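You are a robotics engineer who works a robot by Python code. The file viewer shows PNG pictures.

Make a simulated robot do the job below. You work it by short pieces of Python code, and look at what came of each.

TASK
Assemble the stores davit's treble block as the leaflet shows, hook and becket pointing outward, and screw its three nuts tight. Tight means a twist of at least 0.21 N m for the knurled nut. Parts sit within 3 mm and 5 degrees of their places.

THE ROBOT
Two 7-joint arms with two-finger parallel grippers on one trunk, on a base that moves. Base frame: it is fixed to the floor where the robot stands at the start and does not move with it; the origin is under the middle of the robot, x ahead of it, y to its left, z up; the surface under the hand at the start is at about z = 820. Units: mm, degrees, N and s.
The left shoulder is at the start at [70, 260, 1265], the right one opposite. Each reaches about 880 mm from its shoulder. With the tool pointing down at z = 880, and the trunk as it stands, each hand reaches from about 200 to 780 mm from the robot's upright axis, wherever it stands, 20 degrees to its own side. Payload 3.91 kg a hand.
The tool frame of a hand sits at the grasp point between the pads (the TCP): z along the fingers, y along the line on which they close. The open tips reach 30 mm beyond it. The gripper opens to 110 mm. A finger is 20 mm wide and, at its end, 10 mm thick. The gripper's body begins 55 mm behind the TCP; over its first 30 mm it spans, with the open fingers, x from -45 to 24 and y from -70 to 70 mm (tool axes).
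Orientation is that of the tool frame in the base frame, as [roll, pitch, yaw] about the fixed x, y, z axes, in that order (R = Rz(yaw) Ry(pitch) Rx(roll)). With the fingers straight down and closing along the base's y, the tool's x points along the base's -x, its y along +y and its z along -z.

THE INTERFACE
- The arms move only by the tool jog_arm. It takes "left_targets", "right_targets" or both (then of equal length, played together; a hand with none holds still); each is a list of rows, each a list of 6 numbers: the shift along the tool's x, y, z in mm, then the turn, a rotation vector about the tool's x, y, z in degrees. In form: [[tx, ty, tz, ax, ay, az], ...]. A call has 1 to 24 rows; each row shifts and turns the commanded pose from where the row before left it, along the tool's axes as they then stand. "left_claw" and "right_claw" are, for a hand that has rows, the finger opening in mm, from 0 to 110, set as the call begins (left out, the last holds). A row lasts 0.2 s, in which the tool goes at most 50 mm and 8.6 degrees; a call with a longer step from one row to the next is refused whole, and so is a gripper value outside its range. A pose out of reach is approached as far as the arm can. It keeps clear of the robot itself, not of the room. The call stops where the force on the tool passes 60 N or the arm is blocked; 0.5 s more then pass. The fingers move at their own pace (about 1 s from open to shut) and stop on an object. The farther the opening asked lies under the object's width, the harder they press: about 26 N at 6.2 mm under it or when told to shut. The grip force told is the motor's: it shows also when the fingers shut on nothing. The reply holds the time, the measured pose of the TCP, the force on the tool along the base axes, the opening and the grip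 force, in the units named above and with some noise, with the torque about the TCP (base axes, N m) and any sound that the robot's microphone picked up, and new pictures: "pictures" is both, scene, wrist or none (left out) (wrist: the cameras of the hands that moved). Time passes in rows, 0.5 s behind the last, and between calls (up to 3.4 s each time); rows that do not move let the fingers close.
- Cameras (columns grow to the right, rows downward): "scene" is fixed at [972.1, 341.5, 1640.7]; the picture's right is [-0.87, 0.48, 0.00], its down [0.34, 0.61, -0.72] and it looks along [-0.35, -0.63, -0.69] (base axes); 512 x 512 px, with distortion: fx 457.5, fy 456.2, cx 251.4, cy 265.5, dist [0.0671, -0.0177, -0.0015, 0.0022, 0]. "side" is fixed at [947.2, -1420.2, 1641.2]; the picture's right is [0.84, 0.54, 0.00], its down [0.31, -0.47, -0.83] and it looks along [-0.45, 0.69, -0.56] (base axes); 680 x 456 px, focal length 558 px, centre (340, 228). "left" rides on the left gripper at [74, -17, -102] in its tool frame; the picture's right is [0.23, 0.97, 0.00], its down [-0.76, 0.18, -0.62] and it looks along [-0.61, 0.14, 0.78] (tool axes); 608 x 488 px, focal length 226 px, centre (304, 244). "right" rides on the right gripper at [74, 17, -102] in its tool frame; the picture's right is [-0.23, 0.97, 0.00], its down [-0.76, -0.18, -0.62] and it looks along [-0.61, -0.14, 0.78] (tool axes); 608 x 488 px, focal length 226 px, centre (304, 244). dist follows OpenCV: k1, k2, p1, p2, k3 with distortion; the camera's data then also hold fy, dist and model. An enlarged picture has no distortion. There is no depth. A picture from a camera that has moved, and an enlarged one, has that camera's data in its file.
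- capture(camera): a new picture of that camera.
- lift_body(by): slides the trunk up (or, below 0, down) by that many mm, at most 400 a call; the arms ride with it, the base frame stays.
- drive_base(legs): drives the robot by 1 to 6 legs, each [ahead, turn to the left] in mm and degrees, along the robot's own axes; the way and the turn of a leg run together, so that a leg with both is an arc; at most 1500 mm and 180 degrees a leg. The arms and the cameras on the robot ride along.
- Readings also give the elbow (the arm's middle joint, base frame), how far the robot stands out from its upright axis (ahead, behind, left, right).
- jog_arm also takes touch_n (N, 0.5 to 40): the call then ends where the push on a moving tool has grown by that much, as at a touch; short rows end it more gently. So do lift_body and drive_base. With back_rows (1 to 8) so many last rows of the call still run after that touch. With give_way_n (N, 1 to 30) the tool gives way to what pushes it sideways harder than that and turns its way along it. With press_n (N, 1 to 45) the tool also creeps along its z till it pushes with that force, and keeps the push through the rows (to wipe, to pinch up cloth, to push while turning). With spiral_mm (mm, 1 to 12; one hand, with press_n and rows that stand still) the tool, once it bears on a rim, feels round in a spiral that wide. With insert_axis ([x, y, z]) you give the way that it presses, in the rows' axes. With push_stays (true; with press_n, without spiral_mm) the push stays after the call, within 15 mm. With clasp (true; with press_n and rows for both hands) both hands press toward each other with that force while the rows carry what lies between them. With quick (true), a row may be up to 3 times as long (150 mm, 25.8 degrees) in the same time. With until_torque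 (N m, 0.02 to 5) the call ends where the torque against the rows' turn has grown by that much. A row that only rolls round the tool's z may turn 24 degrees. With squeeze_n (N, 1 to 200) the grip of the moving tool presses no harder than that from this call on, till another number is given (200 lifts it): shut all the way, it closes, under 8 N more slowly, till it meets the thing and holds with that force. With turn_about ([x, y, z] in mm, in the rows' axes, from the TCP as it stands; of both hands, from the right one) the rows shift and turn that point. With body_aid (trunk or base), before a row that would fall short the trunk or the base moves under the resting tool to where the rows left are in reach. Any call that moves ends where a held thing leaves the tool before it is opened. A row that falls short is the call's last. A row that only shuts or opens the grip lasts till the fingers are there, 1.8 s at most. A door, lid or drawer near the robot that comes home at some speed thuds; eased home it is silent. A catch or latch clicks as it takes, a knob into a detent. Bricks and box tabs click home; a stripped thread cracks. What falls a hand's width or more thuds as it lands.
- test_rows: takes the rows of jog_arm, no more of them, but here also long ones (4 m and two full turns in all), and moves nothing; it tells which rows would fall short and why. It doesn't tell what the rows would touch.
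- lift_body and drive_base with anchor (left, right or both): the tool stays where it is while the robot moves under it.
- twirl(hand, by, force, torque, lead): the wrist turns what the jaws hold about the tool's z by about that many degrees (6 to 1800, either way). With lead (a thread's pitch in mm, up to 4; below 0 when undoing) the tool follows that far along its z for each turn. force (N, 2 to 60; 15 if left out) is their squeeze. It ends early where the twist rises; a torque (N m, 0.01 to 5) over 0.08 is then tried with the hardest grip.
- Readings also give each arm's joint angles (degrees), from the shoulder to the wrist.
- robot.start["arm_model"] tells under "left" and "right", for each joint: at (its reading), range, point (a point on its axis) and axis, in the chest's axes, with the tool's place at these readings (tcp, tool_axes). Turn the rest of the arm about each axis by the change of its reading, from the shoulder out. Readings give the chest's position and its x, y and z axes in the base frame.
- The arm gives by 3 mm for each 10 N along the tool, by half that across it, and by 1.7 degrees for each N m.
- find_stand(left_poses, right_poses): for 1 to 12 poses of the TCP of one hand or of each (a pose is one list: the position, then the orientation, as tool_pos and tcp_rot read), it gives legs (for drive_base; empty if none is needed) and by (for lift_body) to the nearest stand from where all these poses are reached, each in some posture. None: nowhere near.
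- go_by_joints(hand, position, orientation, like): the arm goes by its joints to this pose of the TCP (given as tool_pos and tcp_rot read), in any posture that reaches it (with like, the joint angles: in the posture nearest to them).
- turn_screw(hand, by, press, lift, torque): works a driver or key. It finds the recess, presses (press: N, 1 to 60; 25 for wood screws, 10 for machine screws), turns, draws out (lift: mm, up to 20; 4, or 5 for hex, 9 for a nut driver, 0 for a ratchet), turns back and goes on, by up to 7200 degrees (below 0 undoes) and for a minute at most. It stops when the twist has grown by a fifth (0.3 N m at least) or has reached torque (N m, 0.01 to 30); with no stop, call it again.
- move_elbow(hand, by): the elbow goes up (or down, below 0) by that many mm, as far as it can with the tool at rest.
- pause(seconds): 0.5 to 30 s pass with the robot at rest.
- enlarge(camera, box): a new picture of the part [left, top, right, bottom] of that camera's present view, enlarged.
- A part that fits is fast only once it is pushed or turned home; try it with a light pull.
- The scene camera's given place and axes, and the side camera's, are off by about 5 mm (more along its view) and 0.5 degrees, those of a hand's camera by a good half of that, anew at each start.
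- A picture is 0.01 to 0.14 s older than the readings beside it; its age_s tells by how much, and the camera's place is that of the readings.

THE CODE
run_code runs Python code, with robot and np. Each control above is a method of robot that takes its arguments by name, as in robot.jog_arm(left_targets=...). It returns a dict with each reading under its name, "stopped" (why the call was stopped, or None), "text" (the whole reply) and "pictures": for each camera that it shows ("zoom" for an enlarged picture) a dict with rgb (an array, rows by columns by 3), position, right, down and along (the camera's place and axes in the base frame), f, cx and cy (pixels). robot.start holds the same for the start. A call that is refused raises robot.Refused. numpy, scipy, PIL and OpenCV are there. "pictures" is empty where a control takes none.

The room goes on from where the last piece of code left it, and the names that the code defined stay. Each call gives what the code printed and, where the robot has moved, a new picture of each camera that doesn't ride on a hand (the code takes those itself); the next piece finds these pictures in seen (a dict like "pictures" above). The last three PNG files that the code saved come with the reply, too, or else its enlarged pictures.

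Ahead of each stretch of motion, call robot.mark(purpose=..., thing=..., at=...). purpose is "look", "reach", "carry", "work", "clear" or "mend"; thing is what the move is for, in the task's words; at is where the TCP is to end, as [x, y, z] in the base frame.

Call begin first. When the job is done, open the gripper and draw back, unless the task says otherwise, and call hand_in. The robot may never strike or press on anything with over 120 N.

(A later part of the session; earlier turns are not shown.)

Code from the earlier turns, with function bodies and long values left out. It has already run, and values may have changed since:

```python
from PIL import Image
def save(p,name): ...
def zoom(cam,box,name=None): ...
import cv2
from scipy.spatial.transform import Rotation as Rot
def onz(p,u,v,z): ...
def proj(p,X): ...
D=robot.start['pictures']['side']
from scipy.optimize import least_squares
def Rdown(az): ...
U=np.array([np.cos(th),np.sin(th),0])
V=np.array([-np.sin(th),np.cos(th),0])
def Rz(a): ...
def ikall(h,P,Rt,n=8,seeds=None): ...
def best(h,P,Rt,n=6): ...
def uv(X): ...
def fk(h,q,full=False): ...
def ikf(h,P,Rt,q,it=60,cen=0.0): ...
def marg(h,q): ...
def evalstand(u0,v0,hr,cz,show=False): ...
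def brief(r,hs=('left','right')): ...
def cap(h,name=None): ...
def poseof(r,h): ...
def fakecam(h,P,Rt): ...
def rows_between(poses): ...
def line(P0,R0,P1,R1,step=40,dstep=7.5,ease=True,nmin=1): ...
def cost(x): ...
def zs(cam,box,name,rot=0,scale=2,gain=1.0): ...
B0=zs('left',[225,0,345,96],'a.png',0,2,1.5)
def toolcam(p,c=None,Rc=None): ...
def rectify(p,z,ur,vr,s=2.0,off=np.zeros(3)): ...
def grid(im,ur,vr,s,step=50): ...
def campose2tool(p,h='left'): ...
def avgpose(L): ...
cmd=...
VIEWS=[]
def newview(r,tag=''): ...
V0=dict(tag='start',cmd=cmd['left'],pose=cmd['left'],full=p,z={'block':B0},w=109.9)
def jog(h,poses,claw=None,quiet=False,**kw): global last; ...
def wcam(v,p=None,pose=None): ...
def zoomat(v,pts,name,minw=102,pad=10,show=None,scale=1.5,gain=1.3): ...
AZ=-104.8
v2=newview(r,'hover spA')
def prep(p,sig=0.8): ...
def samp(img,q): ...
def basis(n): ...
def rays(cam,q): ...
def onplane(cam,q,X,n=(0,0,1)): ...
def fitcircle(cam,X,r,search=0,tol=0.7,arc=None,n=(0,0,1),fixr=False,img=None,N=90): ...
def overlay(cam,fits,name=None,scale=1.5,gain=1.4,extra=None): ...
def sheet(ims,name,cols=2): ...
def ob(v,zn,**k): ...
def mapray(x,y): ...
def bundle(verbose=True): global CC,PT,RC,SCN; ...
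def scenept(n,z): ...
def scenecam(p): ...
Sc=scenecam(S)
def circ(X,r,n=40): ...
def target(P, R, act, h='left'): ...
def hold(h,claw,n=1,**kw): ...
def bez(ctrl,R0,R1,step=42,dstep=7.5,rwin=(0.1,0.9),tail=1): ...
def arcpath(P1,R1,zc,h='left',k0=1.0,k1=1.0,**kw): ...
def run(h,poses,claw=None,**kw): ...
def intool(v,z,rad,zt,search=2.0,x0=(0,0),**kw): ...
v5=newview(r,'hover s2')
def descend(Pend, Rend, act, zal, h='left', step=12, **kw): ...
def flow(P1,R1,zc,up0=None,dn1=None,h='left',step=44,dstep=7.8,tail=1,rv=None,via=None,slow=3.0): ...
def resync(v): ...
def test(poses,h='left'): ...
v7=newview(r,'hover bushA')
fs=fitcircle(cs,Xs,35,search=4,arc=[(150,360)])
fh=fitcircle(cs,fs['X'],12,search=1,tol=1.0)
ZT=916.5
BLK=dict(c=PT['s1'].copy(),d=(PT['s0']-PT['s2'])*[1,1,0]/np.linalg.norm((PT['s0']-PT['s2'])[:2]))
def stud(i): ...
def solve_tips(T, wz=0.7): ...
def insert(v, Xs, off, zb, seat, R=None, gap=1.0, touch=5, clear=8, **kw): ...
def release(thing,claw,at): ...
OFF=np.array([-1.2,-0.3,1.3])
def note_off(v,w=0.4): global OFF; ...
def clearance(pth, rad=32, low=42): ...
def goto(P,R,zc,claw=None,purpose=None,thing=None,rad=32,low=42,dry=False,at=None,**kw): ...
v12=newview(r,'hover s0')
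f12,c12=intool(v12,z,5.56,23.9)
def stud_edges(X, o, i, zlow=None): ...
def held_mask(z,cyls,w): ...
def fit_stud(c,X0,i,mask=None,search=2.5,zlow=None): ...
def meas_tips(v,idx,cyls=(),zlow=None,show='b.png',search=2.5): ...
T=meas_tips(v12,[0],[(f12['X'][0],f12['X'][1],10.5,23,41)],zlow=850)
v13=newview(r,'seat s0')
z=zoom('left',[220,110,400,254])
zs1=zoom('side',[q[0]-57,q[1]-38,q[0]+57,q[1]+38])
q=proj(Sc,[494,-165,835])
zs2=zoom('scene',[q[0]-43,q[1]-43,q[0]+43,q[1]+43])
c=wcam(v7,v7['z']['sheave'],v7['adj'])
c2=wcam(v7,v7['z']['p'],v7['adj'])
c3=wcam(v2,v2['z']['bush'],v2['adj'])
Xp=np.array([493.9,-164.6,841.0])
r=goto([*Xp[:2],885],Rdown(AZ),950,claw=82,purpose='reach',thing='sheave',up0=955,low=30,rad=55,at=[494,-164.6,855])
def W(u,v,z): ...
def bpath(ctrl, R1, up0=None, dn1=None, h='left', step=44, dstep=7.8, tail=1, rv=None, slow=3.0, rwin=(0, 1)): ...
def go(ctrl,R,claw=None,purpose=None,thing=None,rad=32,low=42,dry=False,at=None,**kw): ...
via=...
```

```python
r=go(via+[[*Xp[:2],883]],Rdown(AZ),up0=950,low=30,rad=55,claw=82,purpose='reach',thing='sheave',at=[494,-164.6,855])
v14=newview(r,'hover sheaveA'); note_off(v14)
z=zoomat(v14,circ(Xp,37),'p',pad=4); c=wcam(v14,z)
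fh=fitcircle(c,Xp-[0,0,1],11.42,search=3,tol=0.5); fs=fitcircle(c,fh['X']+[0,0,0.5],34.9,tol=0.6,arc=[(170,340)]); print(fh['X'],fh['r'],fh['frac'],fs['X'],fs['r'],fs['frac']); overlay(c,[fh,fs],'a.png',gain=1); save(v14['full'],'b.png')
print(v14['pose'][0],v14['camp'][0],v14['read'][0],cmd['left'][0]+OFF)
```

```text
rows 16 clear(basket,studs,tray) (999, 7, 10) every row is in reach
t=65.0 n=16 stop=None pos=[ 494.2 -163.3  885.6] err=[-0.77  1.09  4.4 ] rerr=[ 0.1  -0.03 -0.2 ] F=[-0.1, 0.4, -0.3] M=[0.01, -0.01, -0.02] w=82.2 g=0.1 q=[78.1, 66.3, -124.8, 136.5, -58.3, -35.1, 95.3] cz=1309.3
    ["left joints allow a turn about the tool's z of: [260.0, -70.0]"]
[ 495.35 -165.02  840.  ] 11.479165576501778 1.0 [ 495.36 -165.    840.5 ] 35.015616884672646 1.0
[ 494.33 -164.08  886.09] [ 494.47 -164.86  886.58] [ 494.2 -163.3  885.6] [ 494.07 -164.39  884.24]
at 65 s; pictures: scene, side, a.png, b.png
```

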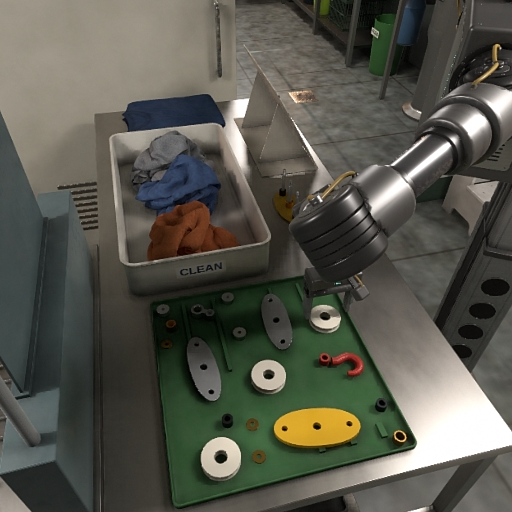

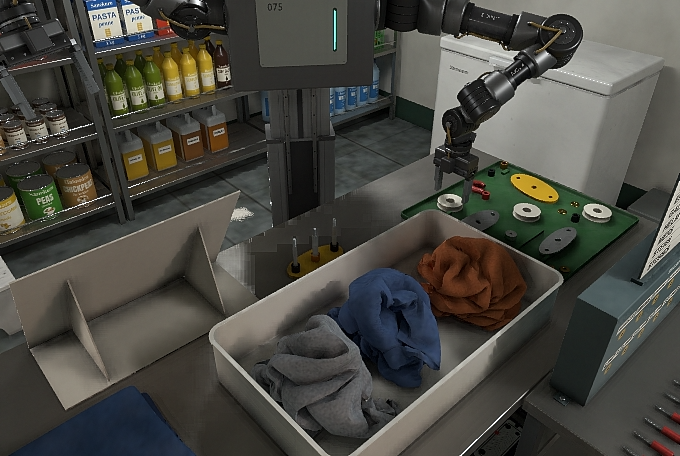

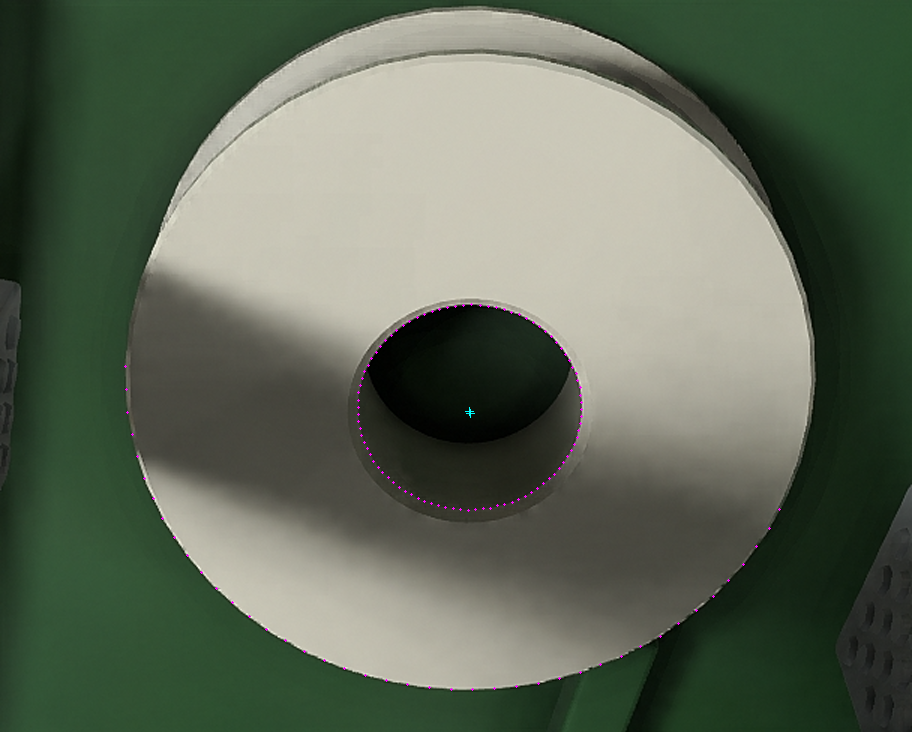

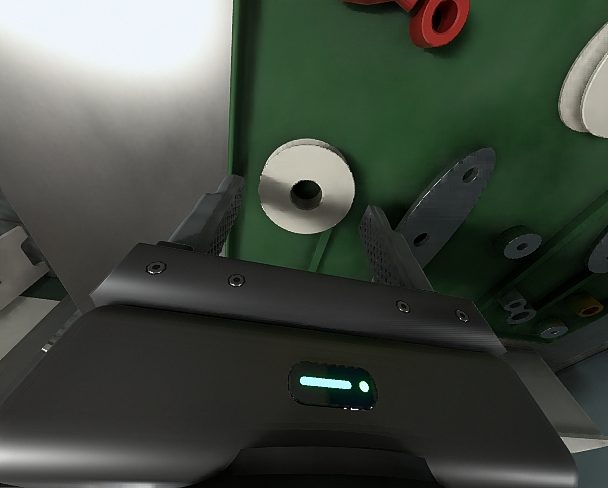

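```python
for v in VIEWS[1:]:
    print(f"{v['tag']:14s}",v['cmd'][0],v['pose'][0]-v['cmd'][0],v['camp'][0]-v['read'][0],np.degrees(Rot.from_matrix(v['pose'][1]@v['cmd'][1].T).as_rotvec()),np.degrees(Rot.from_matrix(v['camp'][1]@v['read'][1].T).as_rotvec()))
```

```text
mid            [ 445. -440. 1085.] [-1.02  2.06  0.5 ] [-1.43 -2.69  1.41] [-0.42  0.01  0.34] [-0.06  0.16 -0.13]
hover spA      [ 475. -270.  935.] [-0.06  1.92 -0.26] [0.27 0.04 1.48] [ 0.19 -0.16  0.14] [ 0.1   0.17 -0.12]
at spA         [ 472.58 -278.85  863.85] [0.9  1.57 0.15] [ 0.75 -1.35  1.6 ] [ 0.07 -0.02  0.18] [-0.07  0.02  0.06]
grip spA       [ 472.58 -278.85  863.85] [0.48 3.21 0.27] [-0.49 -0.27  1.04] [ 0.09 -0.03  0.19] [-0.03  0.01  0.08]
hover s2       [ 314.71 -633.1   978.2 ] [0.33 0.94 0.89] [-0.51 -0.53 -0.02] [-0.15  0.13  0.06] [ 0.04 -0.03  0.13]
seat s2        [ 316.18 -631.18  868.39] [ 0.76 -0.41  0.24] [ 0.88 -0.38  2.47] [ 0.22 -0.06  0.09] [0.06 0.21 0.25]
at bushA       [ 447.6 -233.7  862.8] [-23.61 -77.4  115.92] [-2.03 -1.61  2.83] [0.07 0.24 0.06] [-0.16  0.15 -0.09]
hover bushA    [ 447.6 -233.4  895. ] [-1.94  2.6   1.85] [-1.48 -1.6   2.5 ] [ 0.07  0.3  -0.09] [ 0.18 -0.03  0.01]
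grip bushA     [ 448.87 -234.09  861.95] [-1.    1.04  2.43] [ 1.94 -0.69  0.76] [-0.04  0.05  0.34] [ 0.12  0.03 -0.13]
hover s1       [ 332.98 -575.04  976.7 ] [-0.1  -0.92  2.06] [ 1.75 -1.51  1.32] [ 0.14 -0.07 -0.1 ] [0.14 0.11 0.2 ]
seat s1        [ 331.49 -573.4   868.22] [-1.23 -0.9   1.21] [0.12 1.   0.26] [ 0.23 -0.17 -0.22] [0.03 0.04 0.16]
at spC         [ 703.56 -181.2   835.43] [-1.55  0.22 18.53] [0.62 0.24 1.73] [ 0.1  -0.08 -0.09] [0.06 0.08 0.22]
at spC         [ 704.36 -181.3   862.7 ] [-1.93 -1.42  2.38] [ 0.27 -0.84 -0.04] [ 0.05 -0.06 -0.09] [-0.04  0.12  0.22]
hover s0       [ 348.38 -514.    983.77] [-0.09 -0.55  0.62] [ 0.58 -1.71  0.37] [ 0.1   0.03 -0.1 ] [0.   0.1  0.19]
seat s0        [ 346.77 -514.86  870.18] [-1.29  0.47  2.57] [-2.03 -0.39  0.51] [ 0.14  0.05 -0.25] [-0.1   0.1   0.11]
hover sheaveA  [ 494.97 -164.39  881.2 ] [-0.64  0.31  4.89] [ 0.27 -1.56  0.98] [ 0.06 -0.02 -0.13] [-0.08  0.02  0.14]
at 65 s; pictures: none, as the robot has not moved
```

```python
ob(v14,'p',sheaveA=proj(c,fh['X']+[0,0,1]))
v14['z']['plate']=zoom('left',[385,140,515,244]); v14['z']['hook']=zoom('left',[340,0,480,112])
tp=target([*fh['X'][:2],824.6+30],Rdown(AZ),v14['pose'])
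r=jog('left',line(*cmd['left'],*tp,step=12),touch_n=3)
v15=newview(r,'at sheaveA')
if r['stopped']: resync(v15)
print(v15['pose'][0],v15['pose'][0]-cmd['left'][0])
SB=[235,130,385,250]
def sheave_in_tool(v,zt,show='a.png'):
    z=zoom('left',SB); v['z']['held']=z
    fh,c=intool(v,z,11.45,zt,search=3,tol=0.5); fo=fitcircle(c,fh['X']-[0,0,0.5],35,tol=0.7,arc=[(-65,65),(120,240)])
    k=35/fo['r']; o=c['position']; Xh=o+(fh['X']-o)*k
    print('bore',fh['X'],round(fh['r'],2),round(fh['frac'],2),'rim',fo['X'],round(fo['r'],2),round(fo['frac'],2),'scaled',Xh); overlay(c,[fh,fo],show,gain=1); return Xh
Xh=sheave_in_tool(v15,v15['pose'][0][2]-840)
```

```text
t=67.2 n=4 stop=stopped in row 4 (left hand): the force on the tool changed by as much as was asked; the commanded pose now lies on the row's line, as far along as the tool got pos=[ 495.1 -165.1  854.1] err=[-0.89  0.23  4.39] rerr=[ 0.15 -0.04 -0.33] F=[-0.3, 0.0, 0.4] M=[0.01, 0.03, 0.0] w=82.2 g=0.1 q=[72.5, 64.9, -124.2, 131.3, -52.7, -36.8, 89.8] cz=1309.3
    ["left joints allow a turn about the tool's z of: [260.0, -80.0]", "stopped in row 4 (left hand): the force on the tool changed by as much as was asked; the commanded pose now lies on the row's line, as far along as the tool got"]
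[ 494.66 -165.03  854.67] [-1.33  0.3   0.3 ]
bore [ 0.73 -0.04 14.67] 11.44 0.98 rim [ 0.73 -0.05 14.17] 34.91 0.69 scaled [ 0.55  0.01 14.96]
at 67 s; pictures: scene, side, a.png
```

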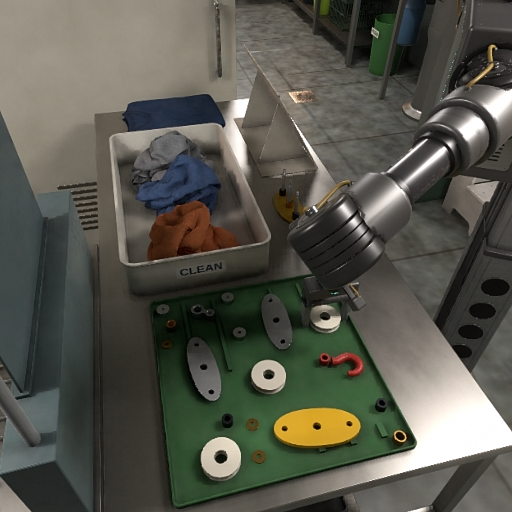

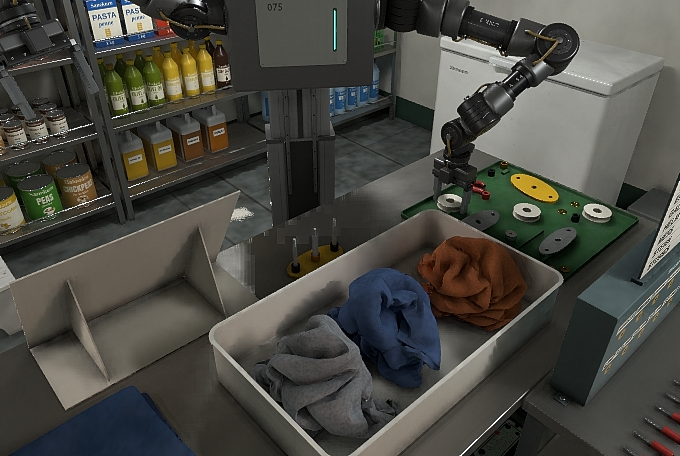

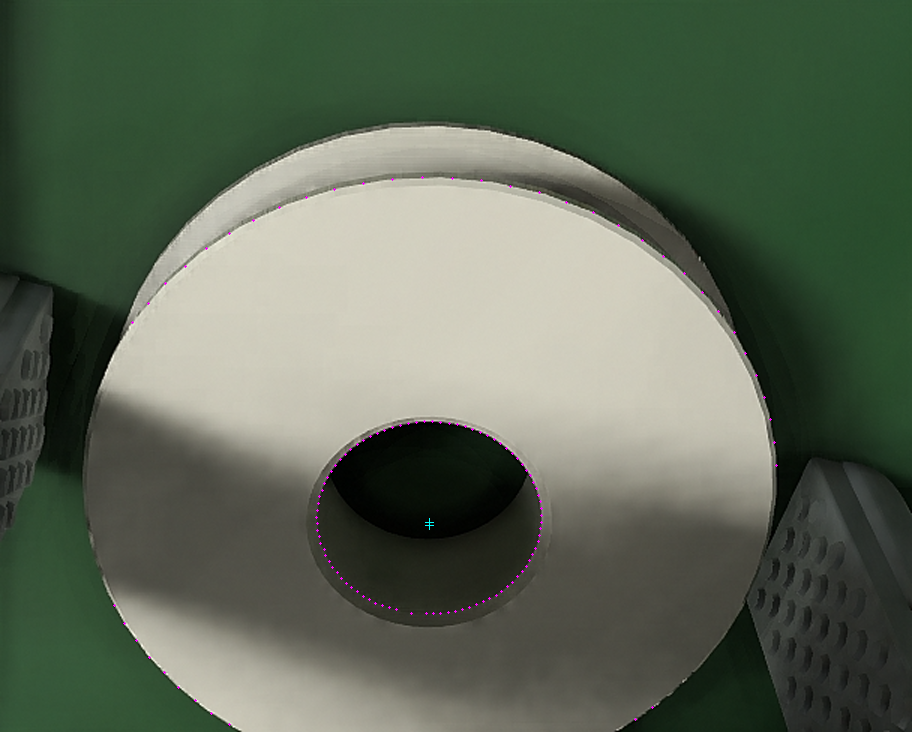

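```python
OFF=np.array([-1.0,0.2,0.3])
r=hold('left',0)
r=go([W(528,-120,885),W(515,-230,900),W(470,-330,975),W(460,-420,968),np.r_[stud(1)[:2],ZT+30+16]],Rdown(AZ),up0=865,low=31,rad=50,purpose='carry',thing='sheave',at=[331.5,-573,863])
v16=newview(r,'hover s1 sheave'); note_off(v16)
Xh=sheave_in_tool(v16,15)
T=meas_tips(v16,[0],[(Xh[0],Xh[1],35,14,31)]); cb_,db_=solve_tips(T); save(v16['full'],'c.png')
```

```text
t=68.3 n=1 stop=None pos=[ 494.6 -164.9  854.2] err=[-1.39  0.43 -0.17] rerr=[ 0.15 -0.04 -0.03] F=[0.6, -0.4, 0.0] M=[0.03, -0.02, -0.02] w=69.2 g=25.4 q=[72.4, 64.9, -124.1, 131.4, -52.8, -37.0, 90.2] cz=1309.3
    ["left joints allow a turn about the tool's z of: [260.0, -80.0]"]
rows 16 clear(basket,studs,tray) (999, 15, -2) every row is in reach
Traceback (most recent call last):
  File "code47", line 4, in <module>
    r=go([W(528,-120,885),W(515,-230,900),W(470,-330,975),W(460,-420,968),np.r_[stud(1)[:2],ZT+30+16]],Rdown(AZ),up0=865,low=31,rad=50,purpose='carry',thing='sheave',at=[331.5,-573,863])
  File "code43", line 24, in go
    if not ok or min(cl)<4: raise RuntimeError('NOT MOVED')
                            ^^^^^^^^^^^^^^^^^^^^^^^^^^^^^^^
RuntimeError: NOT MOVED
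at 68 s; pictures: scene, side
```

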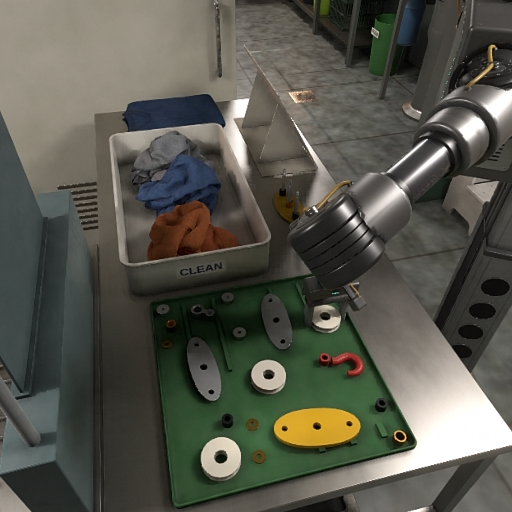

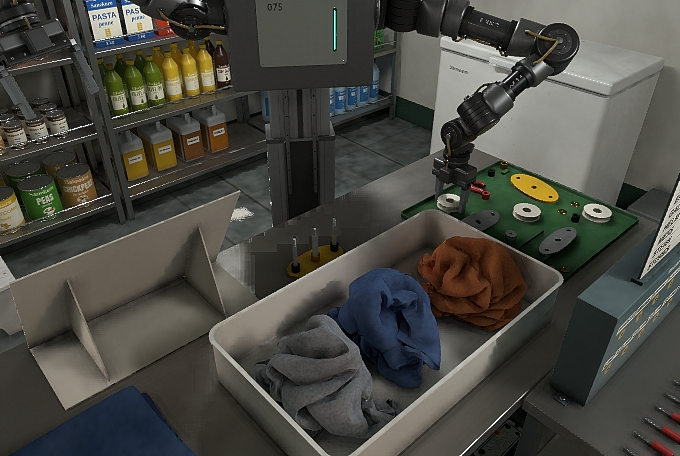

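```python
r=go([W(528,-120,890),W(515,-230,900),W(470,-330,975),W(460,-420,968),np.r_[stud(1)[:2],ZT+30+16]],Rdown(AZ),up0=873,low=31,rad=50,purpose='carry',thing='sheave',at=[331.5,-573,863])
v16=newview(r,'hover s1 sheave'); note_off(v16)
Xh=sheave_in_tool(v16,15)
T=meas_tips(v16,[0],[(Xh[0],Xh[1],35,14,31)]); cb_,db_=solve_tips(T); save(v16['full'],'c.png')
```

```text
rows 16 clear(basket,studs,tray) (999, 15, -1) every row is in reach
Traceback (most recent call last):
  File "code48", line 2, in <module>
    r=go([W(528,-120,890),W(515,-230,900),W(470,-330,975),W(460,-420,968),np.r_[stud(1)[:2],ZT+30+16]],Rdown(AZ),up0=873,low=31,rad=50,purpose='carry',thing='sheave',at=[331.5,-573,863])
  File "code43", line 24, in go
    if not ok or min(cl)<4: raise RuntimeError('NOT MOVED')
                            ^^^^^^^^^^^^^^^^^^^^^^^^^^^^^^^
RuntimeError: NOT MOVED
at 68 s; pictures: scene, side
```

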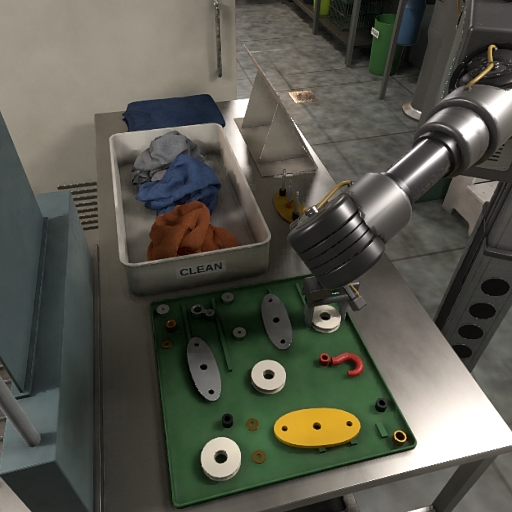

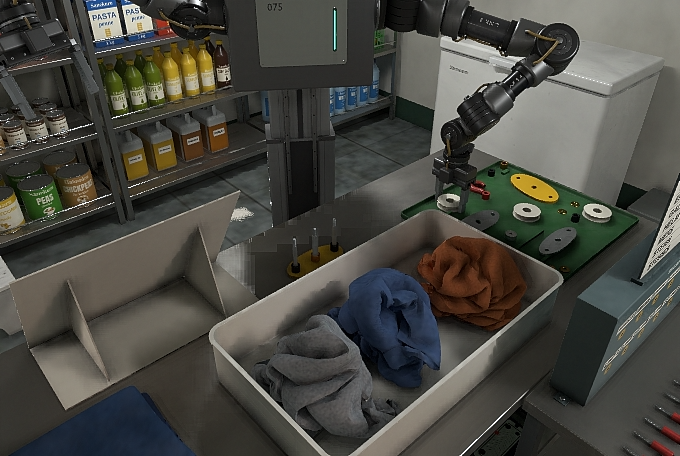

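```python
r=go([W(530,-120,892),W(515,-230,900),W(470,-330,975),W(460,-420,968),np.r_[stud(1)[:2],ZT+30+16]],Rdown(AZ),up0=882,low=31,rad=50,purpose='carry',thing='sheave',at=[331.5,-573,863])
v16=newview(r,'hover s1 sheave'); note_off(v16)
Xh=sheave_in_tool(v16,15)
T=meas_tips(v16,[0],[(Xh[0],Xh[1],35,14,31)]); cb_,db_=solve_tips(T); save(v16['full'],'c.png')
```

```text
rows 16 clear(basket,studs,tray) (999, 15, 7) every row is in reach
t=71.7 n=16 stop=None pos=[ 332.3 -572.1  960.2] err=[-0.18  0.84 -2.  ] rerr=[ 0.19 -0.05  0.1 ] F=[0.7, 0.4, -0.3] M=[0.01, -0.02, 0.0] w=69.2 g=25.4 q=[91.3, -3.6, -111.5, 93.0, -68.5, 0.3, 130.3] cz=1316.3
    ["left joints allow a turn about the tool's z of: [320.0, -40.0]"]
bore [ 0.36 -0.04 15.  ] 11.48 0.92 rim [ 0.68 -0.28 14.5 ] 35.07 0.65 scaled [ 0.5  -0.08 14.76]
tip 0 [ 345.37 -515.39  916.5 ] score 5.51 seen 1.0 d [-1.52 -0.64  0.  ]
block here [ 329.96 -573.38  916.5 ] az 75.11 k 1
at 72 s; pictures: scene, side, a.png, b.png, c.png
```

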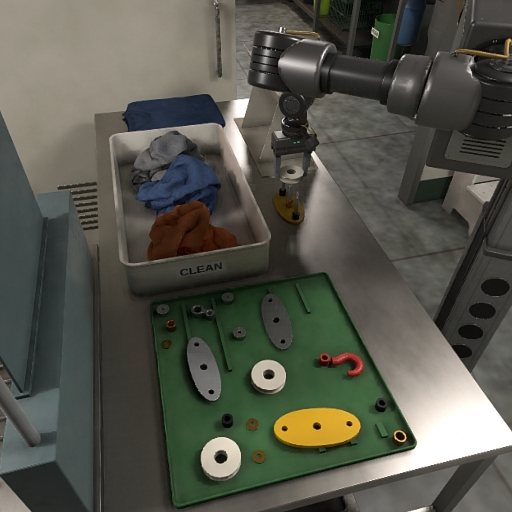

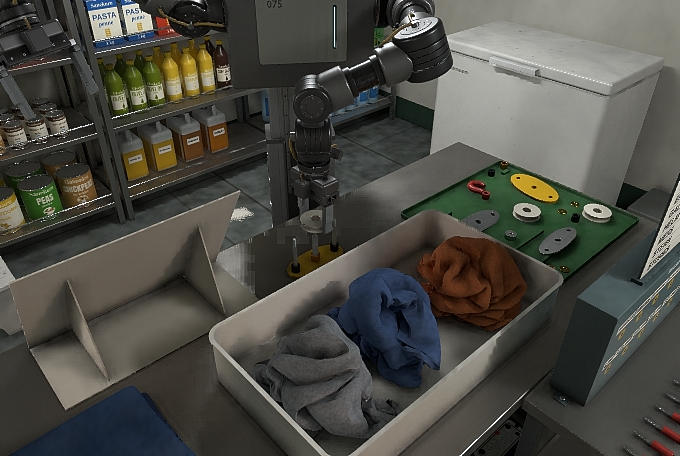

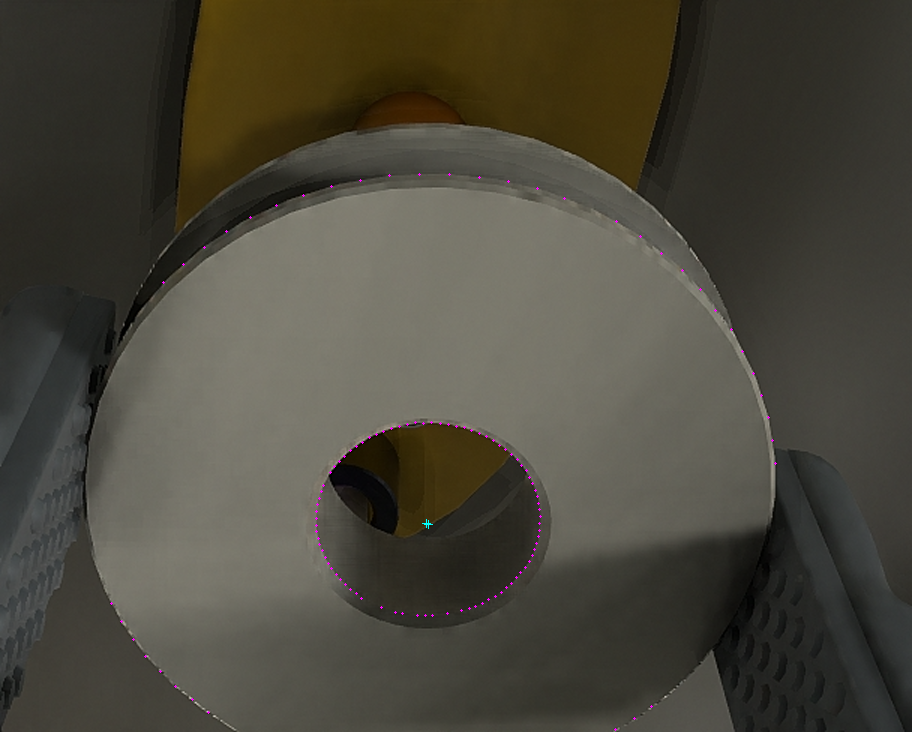

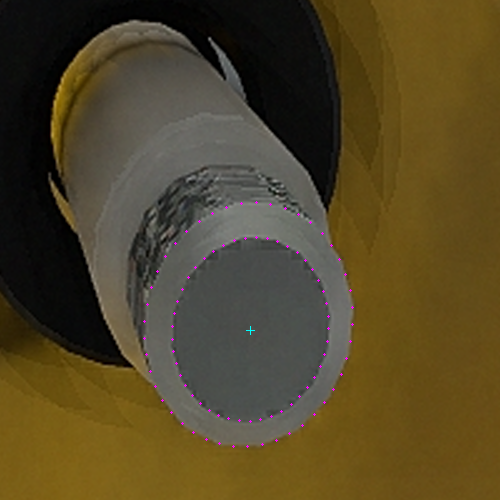

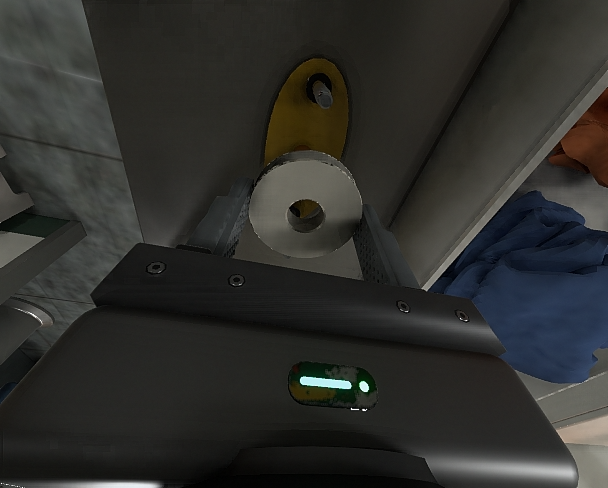

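```python
def oval_pts(c0,az,a,b,z,N=120,n=(0,0,1)):
    t=np.linspace(0,2*np.pi,N,endpoint=False); d=np.array([np.cos(np.radians(az)),np.sin(np.radians(az)),0]); e=np.array([-d[1],d[0],0])
    P=np.r_[c0[:2],z]+np.outer(a*np.cos(t),d)+np.outer(b*np.sin(t),e); Nn=np.outer(b*np.cos(t),d)+np.outer(a*np.sin(t),e)
    return P,Nn/np.linalg.norm(Nn,axis=1)[:,None]
def fit_oval(c,c0,az,a,b,z,mask=None,free_ab=False,tol=(3,1.2,0.6),yellow=True):
    img=prep(c); x=np.array([c0[0],c0[1],az,a,b])
    for t in tol:
        P,N=oval_pts(x[:2],x[2],x[3],x[4],z,160); rr=np.linspace(-t,t,31); px=np.linalg.norm(P.mean(0)-c['position'])/c['f']; dd=max(0.15,1.0*px)
        q=lambda s: proj(c,(P[:,None]+N[:,None]*(rr+s)[None,:,None]).reshape(-1,3)).reshape(len(P),-1,2)
        i1,k1=samp(img,q(dd)); i0,k0=samp(img,q(-dd)); G=((i0-i1)@np.array([1,0.5,-0.8]) if yellow else np.linalg.norm(i0-i1,axis=-1))*k1*k0
        j=G.argmax(1); ok=(j>0)&(j<30)&(G.max(1)>8)&k1.all(1)
        E=P+N*rr[j][:,None]; qq=proj(c,E)
        if mask is not None: ok&=mask[np.clip(qq[:,1].astype(int),0,487),np.clip(qq[:,0].astype(int),0,607)]==0
        E=E[ok]
        def res(y):
            aa,bb=(y[3],y[4]) if free_ab else (a,b); d=np.array([np.cos(np.radians(y[2])),np.sin(np.radians(y[2]))]); w=E[:,:2]-y[:2]; p=w@d; s=w@np.array([-d[1],d[0]])
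            return ((p/aa)**2+(s/bb)**2-1)/(2*np.hypot(p/aa**2,s/bb**2))
        s=least_squares(res,x,loss='cauchy',f_scale=0.25); x=s.x
    inl=np.abs(s.fun)<0.6
    return dict(X=np.r_[x[:2],z],az=x[2],a=x[3],b=x[4],pts=proj(c,E[inl]),n=int(inl.sum()))
c=wcam(V0,B0,V0['adj']); o0=fit_oval(c,BLK['c'],75.1,81,38,828.3,free_ab=True); print({k:o0[k] for k in ('X','az','a','b','n')})
OA,OB=o0['a'],o0['b']
c=wcam(v5,v5['z']['block'],v5['adj']); o1=fit_oval(c,BLK['c'],75.1,OA,OB,828.3); print({k:o1[k] for k in ('X','az','n')})
z=zoom('left',[235,50,385,170]); v16['z']['block']=z; c=wcam(v16,z); o2=fit_oval(c,BLK['c'],75.1,OA,OB,828.3,held_mask(z,[(0.5,0,35,14,31)],69)); print({k:o2[k] for k in ('X','az','n')})
overlay(c,[o2],'a.png')
```

```text
{'X': array([ 331.81, -573.11,  828.3 ]), 'az': np.float64(74.72409715909598), 'a': np.float64(79.76127263904169), 'b': np.float64(39.88227918982365), 'n': 104}
{'X': array([ 331.49, -573.18,  828.3 ]), 'az': np.float64(75.00873553115026), 'n': 74}
{'X': array([ 331.69, -573.46,  828.3 ]), 'az': np.float64(77.20537734904316), 'n': 69}
at 72 s; pictures: a.png
```

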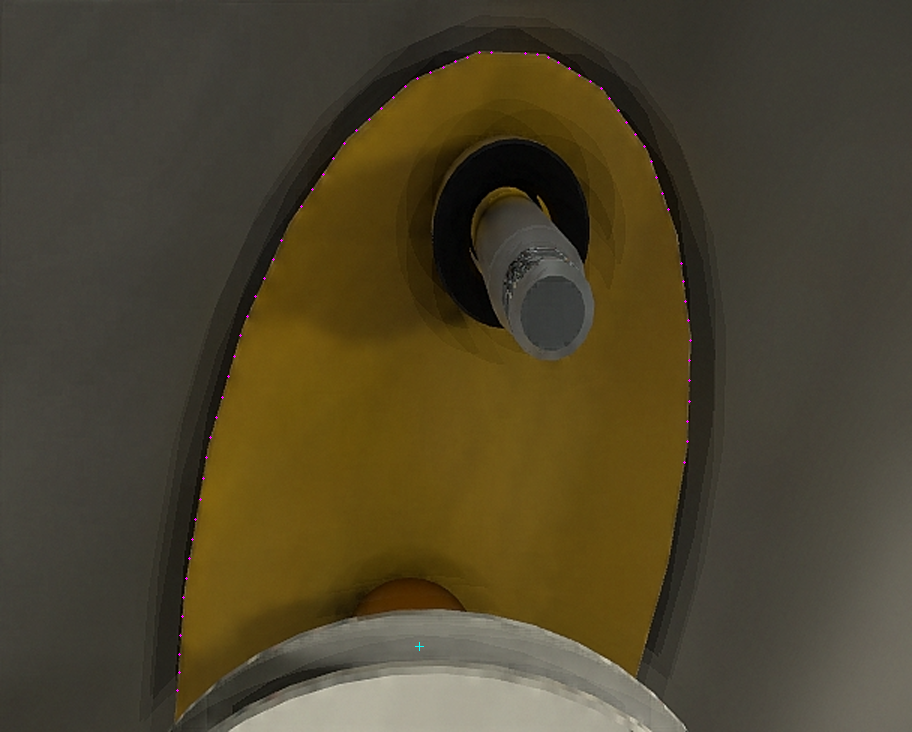

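```python
def setblk(c,az):
    global AZ
    BLK['c']=np.r_[c[:2],ZT]; BLK['d']=np.array([np.cos(np.radians(az)),np.sin(np.radians(az)),0]); AZ=az-180
setblk([331.7,-573.4],77.0)
r=insert(v16,np.array([331.8,-573.65,ZT]),Xh,30,828.3,gap=6.5,touch=4,clear=6,R=Rdown(-104.5))
v17=newview(r,'seat sheave'); print(v17['pose'][0]); z=zoom('left',[200,90,420,267]); overlay(wcam(v17,z),[],'a.png',1.5,1.2)
q=proj(D,[331,-573,860]); zs1=zoom('side',[q[0]-57,q[1]-38,q[0]+57,q[1]+38]); Image.fromarray(np.clip(zs1['rgb']*1.5,0,255).astype(np.uint8)).save('b.png')
```

```text
shift [ -0.86  -1.21 -96.32]
t=76.1 n=10 stop=stopped in row 10 (left hand): the force on the tool changed by as much as was asked; the commanded pose now lies on the row's line, as far along as the tool got pos=[ 331.7 -574.1  874.8] err=[0.08 0.04 8.92] rerr=[ 0.25 -0.08 -0.08] F=[0.0, -0.4, -0.4] M=[-0.01, -0.01, -0.01] w=69.2 g=25.7 q=[81.6, -5.8, -116.7, 82.8, -63.5, -5.2, 123.3] cz=1316.3
    ["left joints allow a turn about the tool's z of: [310.0, -60.0]", "stopped in row 10 (left hand): the force on the tool changed by as much as was asked; the commanded pose now lies on the row's line, as far along as the tool got"]
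[ 331.78 -574.29  875.15]
at 76 s; pictures: scene, side, a.png, b.png
```

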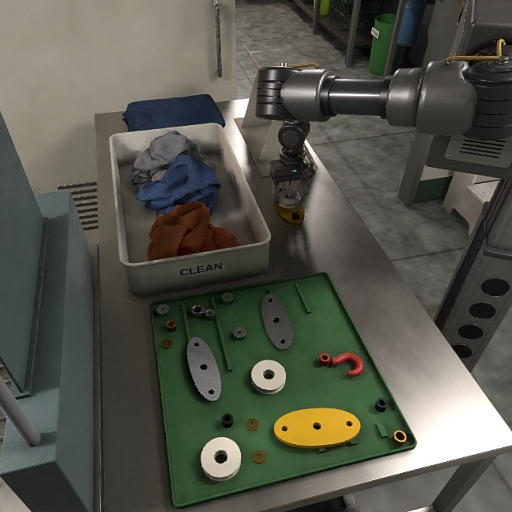

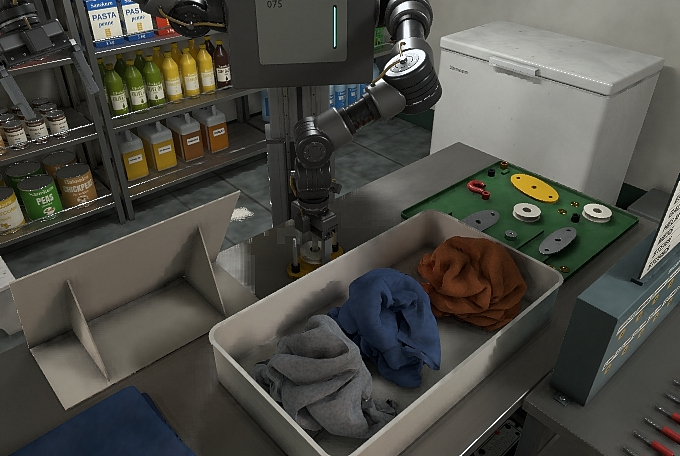

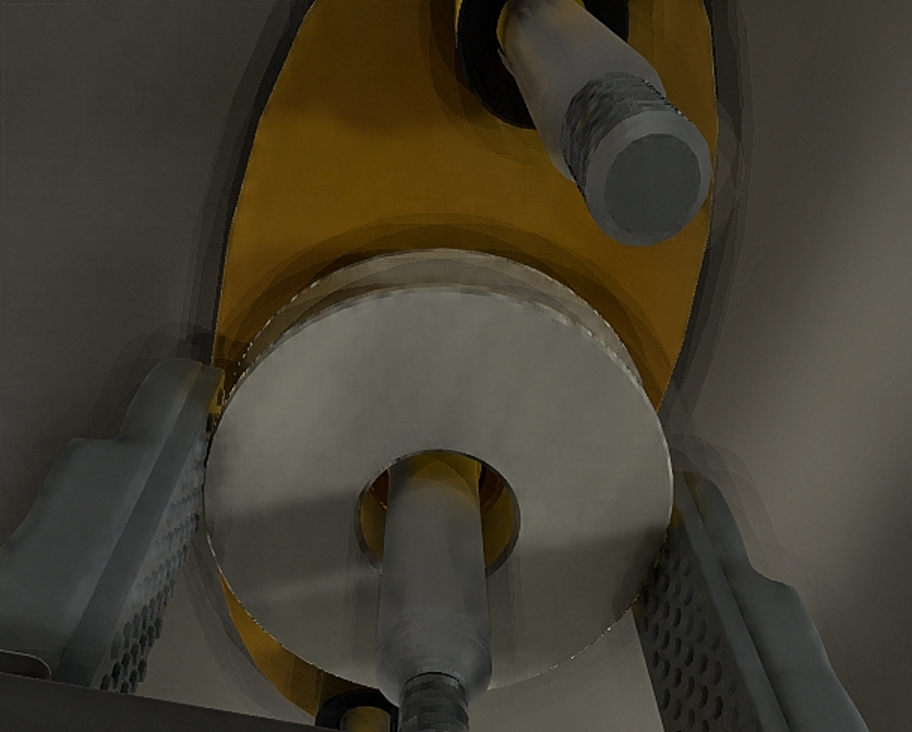

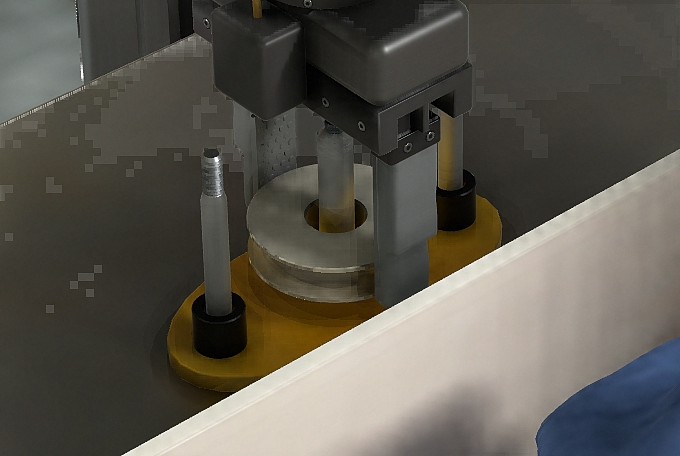

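```python
resync(v17)
z=zoom('left',[255,165,357,247]); v17['z']['bore']=z
fh,c=intool(v17,z,11.45,15,search=1.5,tol=0.4,arc=[(40,140),(220,320)],fixr=True); print('bore',fh['X'])
ex=np.r_[circ([*fh['X'][:2],29],11.45,90)]
overlay(c,[fh],'a.png',2,2.2,ex)
T=meas_tips(v17,[0],[(Xh[0],Xh[1],35,14,31)],search=2)
z0=v17['z']['s0']; c0_=wcam(v17,z0); ft=fitcircle(c0_,T[0]['X'],2.97,tol=0.2); print('tip r',ft['r'],ft['X'])
Pw,Rw=v17['pose']; print('s0 in tool',Rw.T@(ft['X']-Pw), 'centre in tool', Rw.T@(ft['X']-60*BLK['d']-Pw))
z=zoom('left',[235,60,405,196]); c2=wcam(v17,z); o2=fit_oval(c2,BLK['c'],77,OA,OB,828.3,held_mask(z,[(0.5,0,35,14,31)],69)); print({k:o2[k] for k in ('X','az','n')},Rw.T@(o2['X']-Pw))
```

```text
bore [ 0.36 -0.04 15.  ]
tip 0 [ 346.22 -514.28  916.5 ] score 5.59 seen 1.0 d [1.02 0.66 0.  ]
tip r 3.023566246759019 [ 346.27 -514.33  916.5 ]
s0 in tool [ 61.72  -1.16 -41.29] centre in tool [  1.74   0.61 -41.35]
{'X': array([ 332.71, -571.64,  828.3 ]), 'az': np.float64(77.65507557635962), 'n': 48} [ 2.75  0.19 46.85]
at 76 s; pictures: a.png, b.png
```

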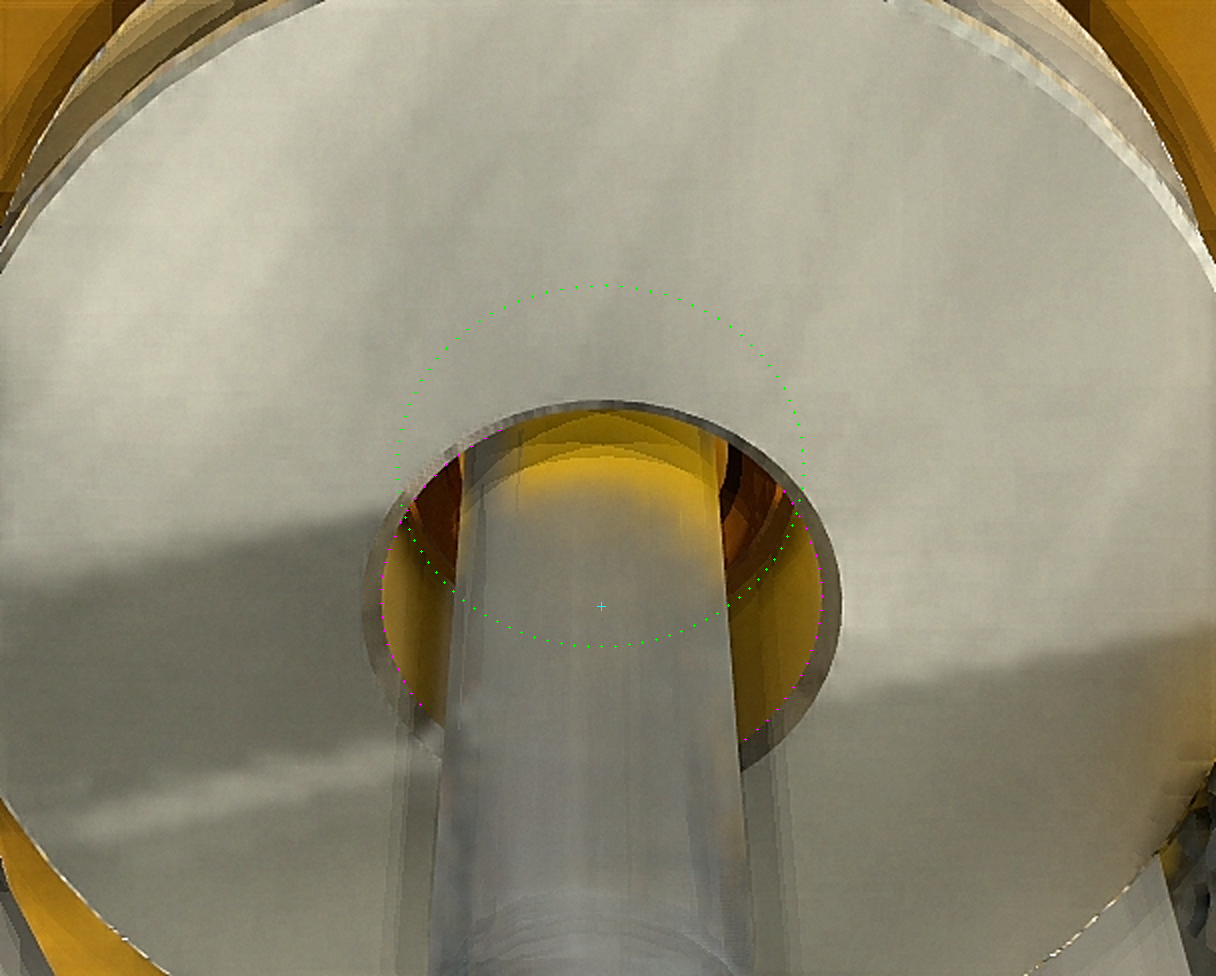

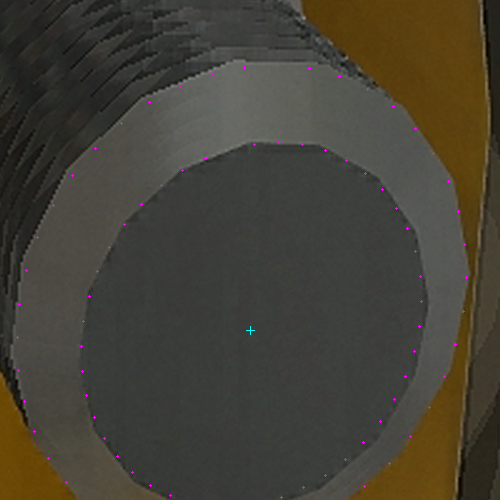

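```python
z=v17['z']['bore']; c=toolcam(z); c['rgb']=z['rgb']
def crop(c,ex,box,k=5,gain=3.5,gamma=0.7):
    x0,y0,x1,y1=box; im=np.clip((c['rgb'][y0:y1,x0:x1]*gain/255.)**gamma*255,0,255).astype(np.uint8); im=cv2.resize(im,None,fx=k,fy=k,interpolation=cv2.INTER_CUBIC)
    for e,col in ex:
        for q in (proj(c,e)-[x0,y0])*k: cv2.circle(im,(int(q[0]),int(q[1])),1,col,-1)
    return im
ims=[]
for bx,by in ((0.4,-0.1),(1.9,-0.2)):
    ims.append(crop(c,[(circ([bx,by,29],10.45,120),(0,255,0)),(circ([bx,by,29],8.4,120),(0,255,255)),(circ([bx,by,30],7.55,120),(255,0,255))],(185,200,425,315)))
sheet(ims,'a.png',1)
```

```text
at 76 s; pictures: a.png
```

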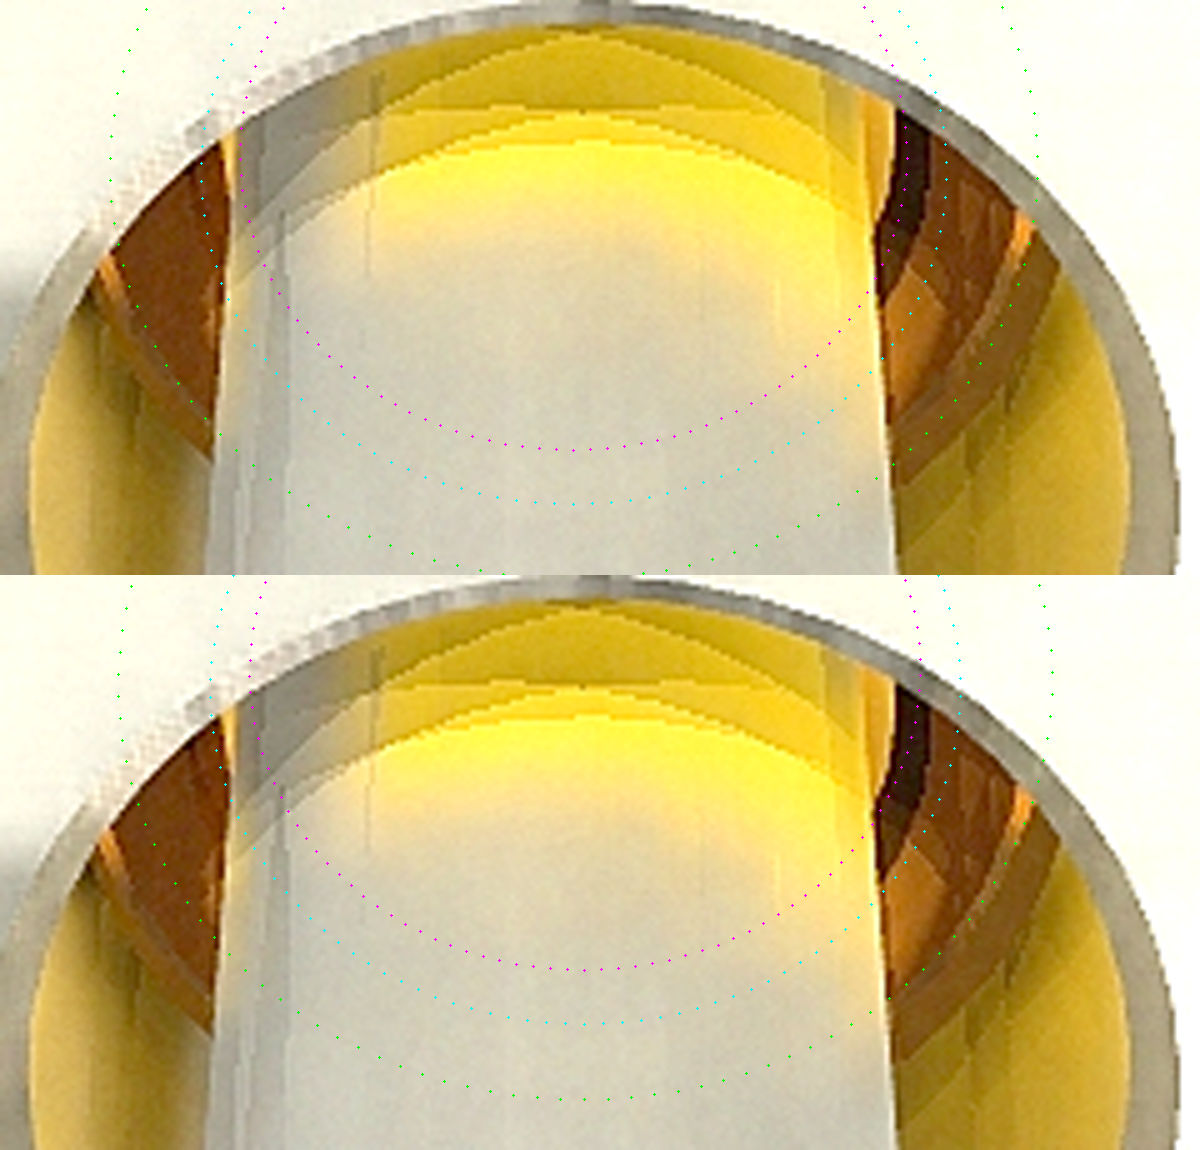

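```python
P,R=cmd['left']; d=R@np.array([0.9,-0.5,0])
robot.mark(purpose='carry',thing='sheave',at=[331.5,-573,865])
r=jog('left',[(P,R),(P+d+[0,0,0.3],R),(P+d-[0,0,3],R),(P+d-[0,0,10],R)],touch_n=7)
v18=newview(r,'seat sheave 2'); print(v18['pose'][0])
if r['stopped']: resync(v18)
z=zoom('left',[200,90,420,267]); overlay(wcam(v18,z),[],'a.png',1.5,1.2)
```

```text
t=77.9 n=3 stop=None pos=[ 330.4 -573.5  865.8] err=[-0.96 -0.35  0.96] rerr=[ 0.25 -0.08 -0.08] F=[-0.5, -0.2, -0.1] M=[0.0, 0.01, -0.01] w=69.2 g=26.3 q=[80.6, -5.9, -117.1, 81.9, -63.0, -5.8, 122.7] cz=1316.3
    ["left joints allow a turn about the tool's z of: [310.0, -60.0]"]
[ 331.1  -573.84  866.24]
at 78 s; pictures: scene, side, a.png
```

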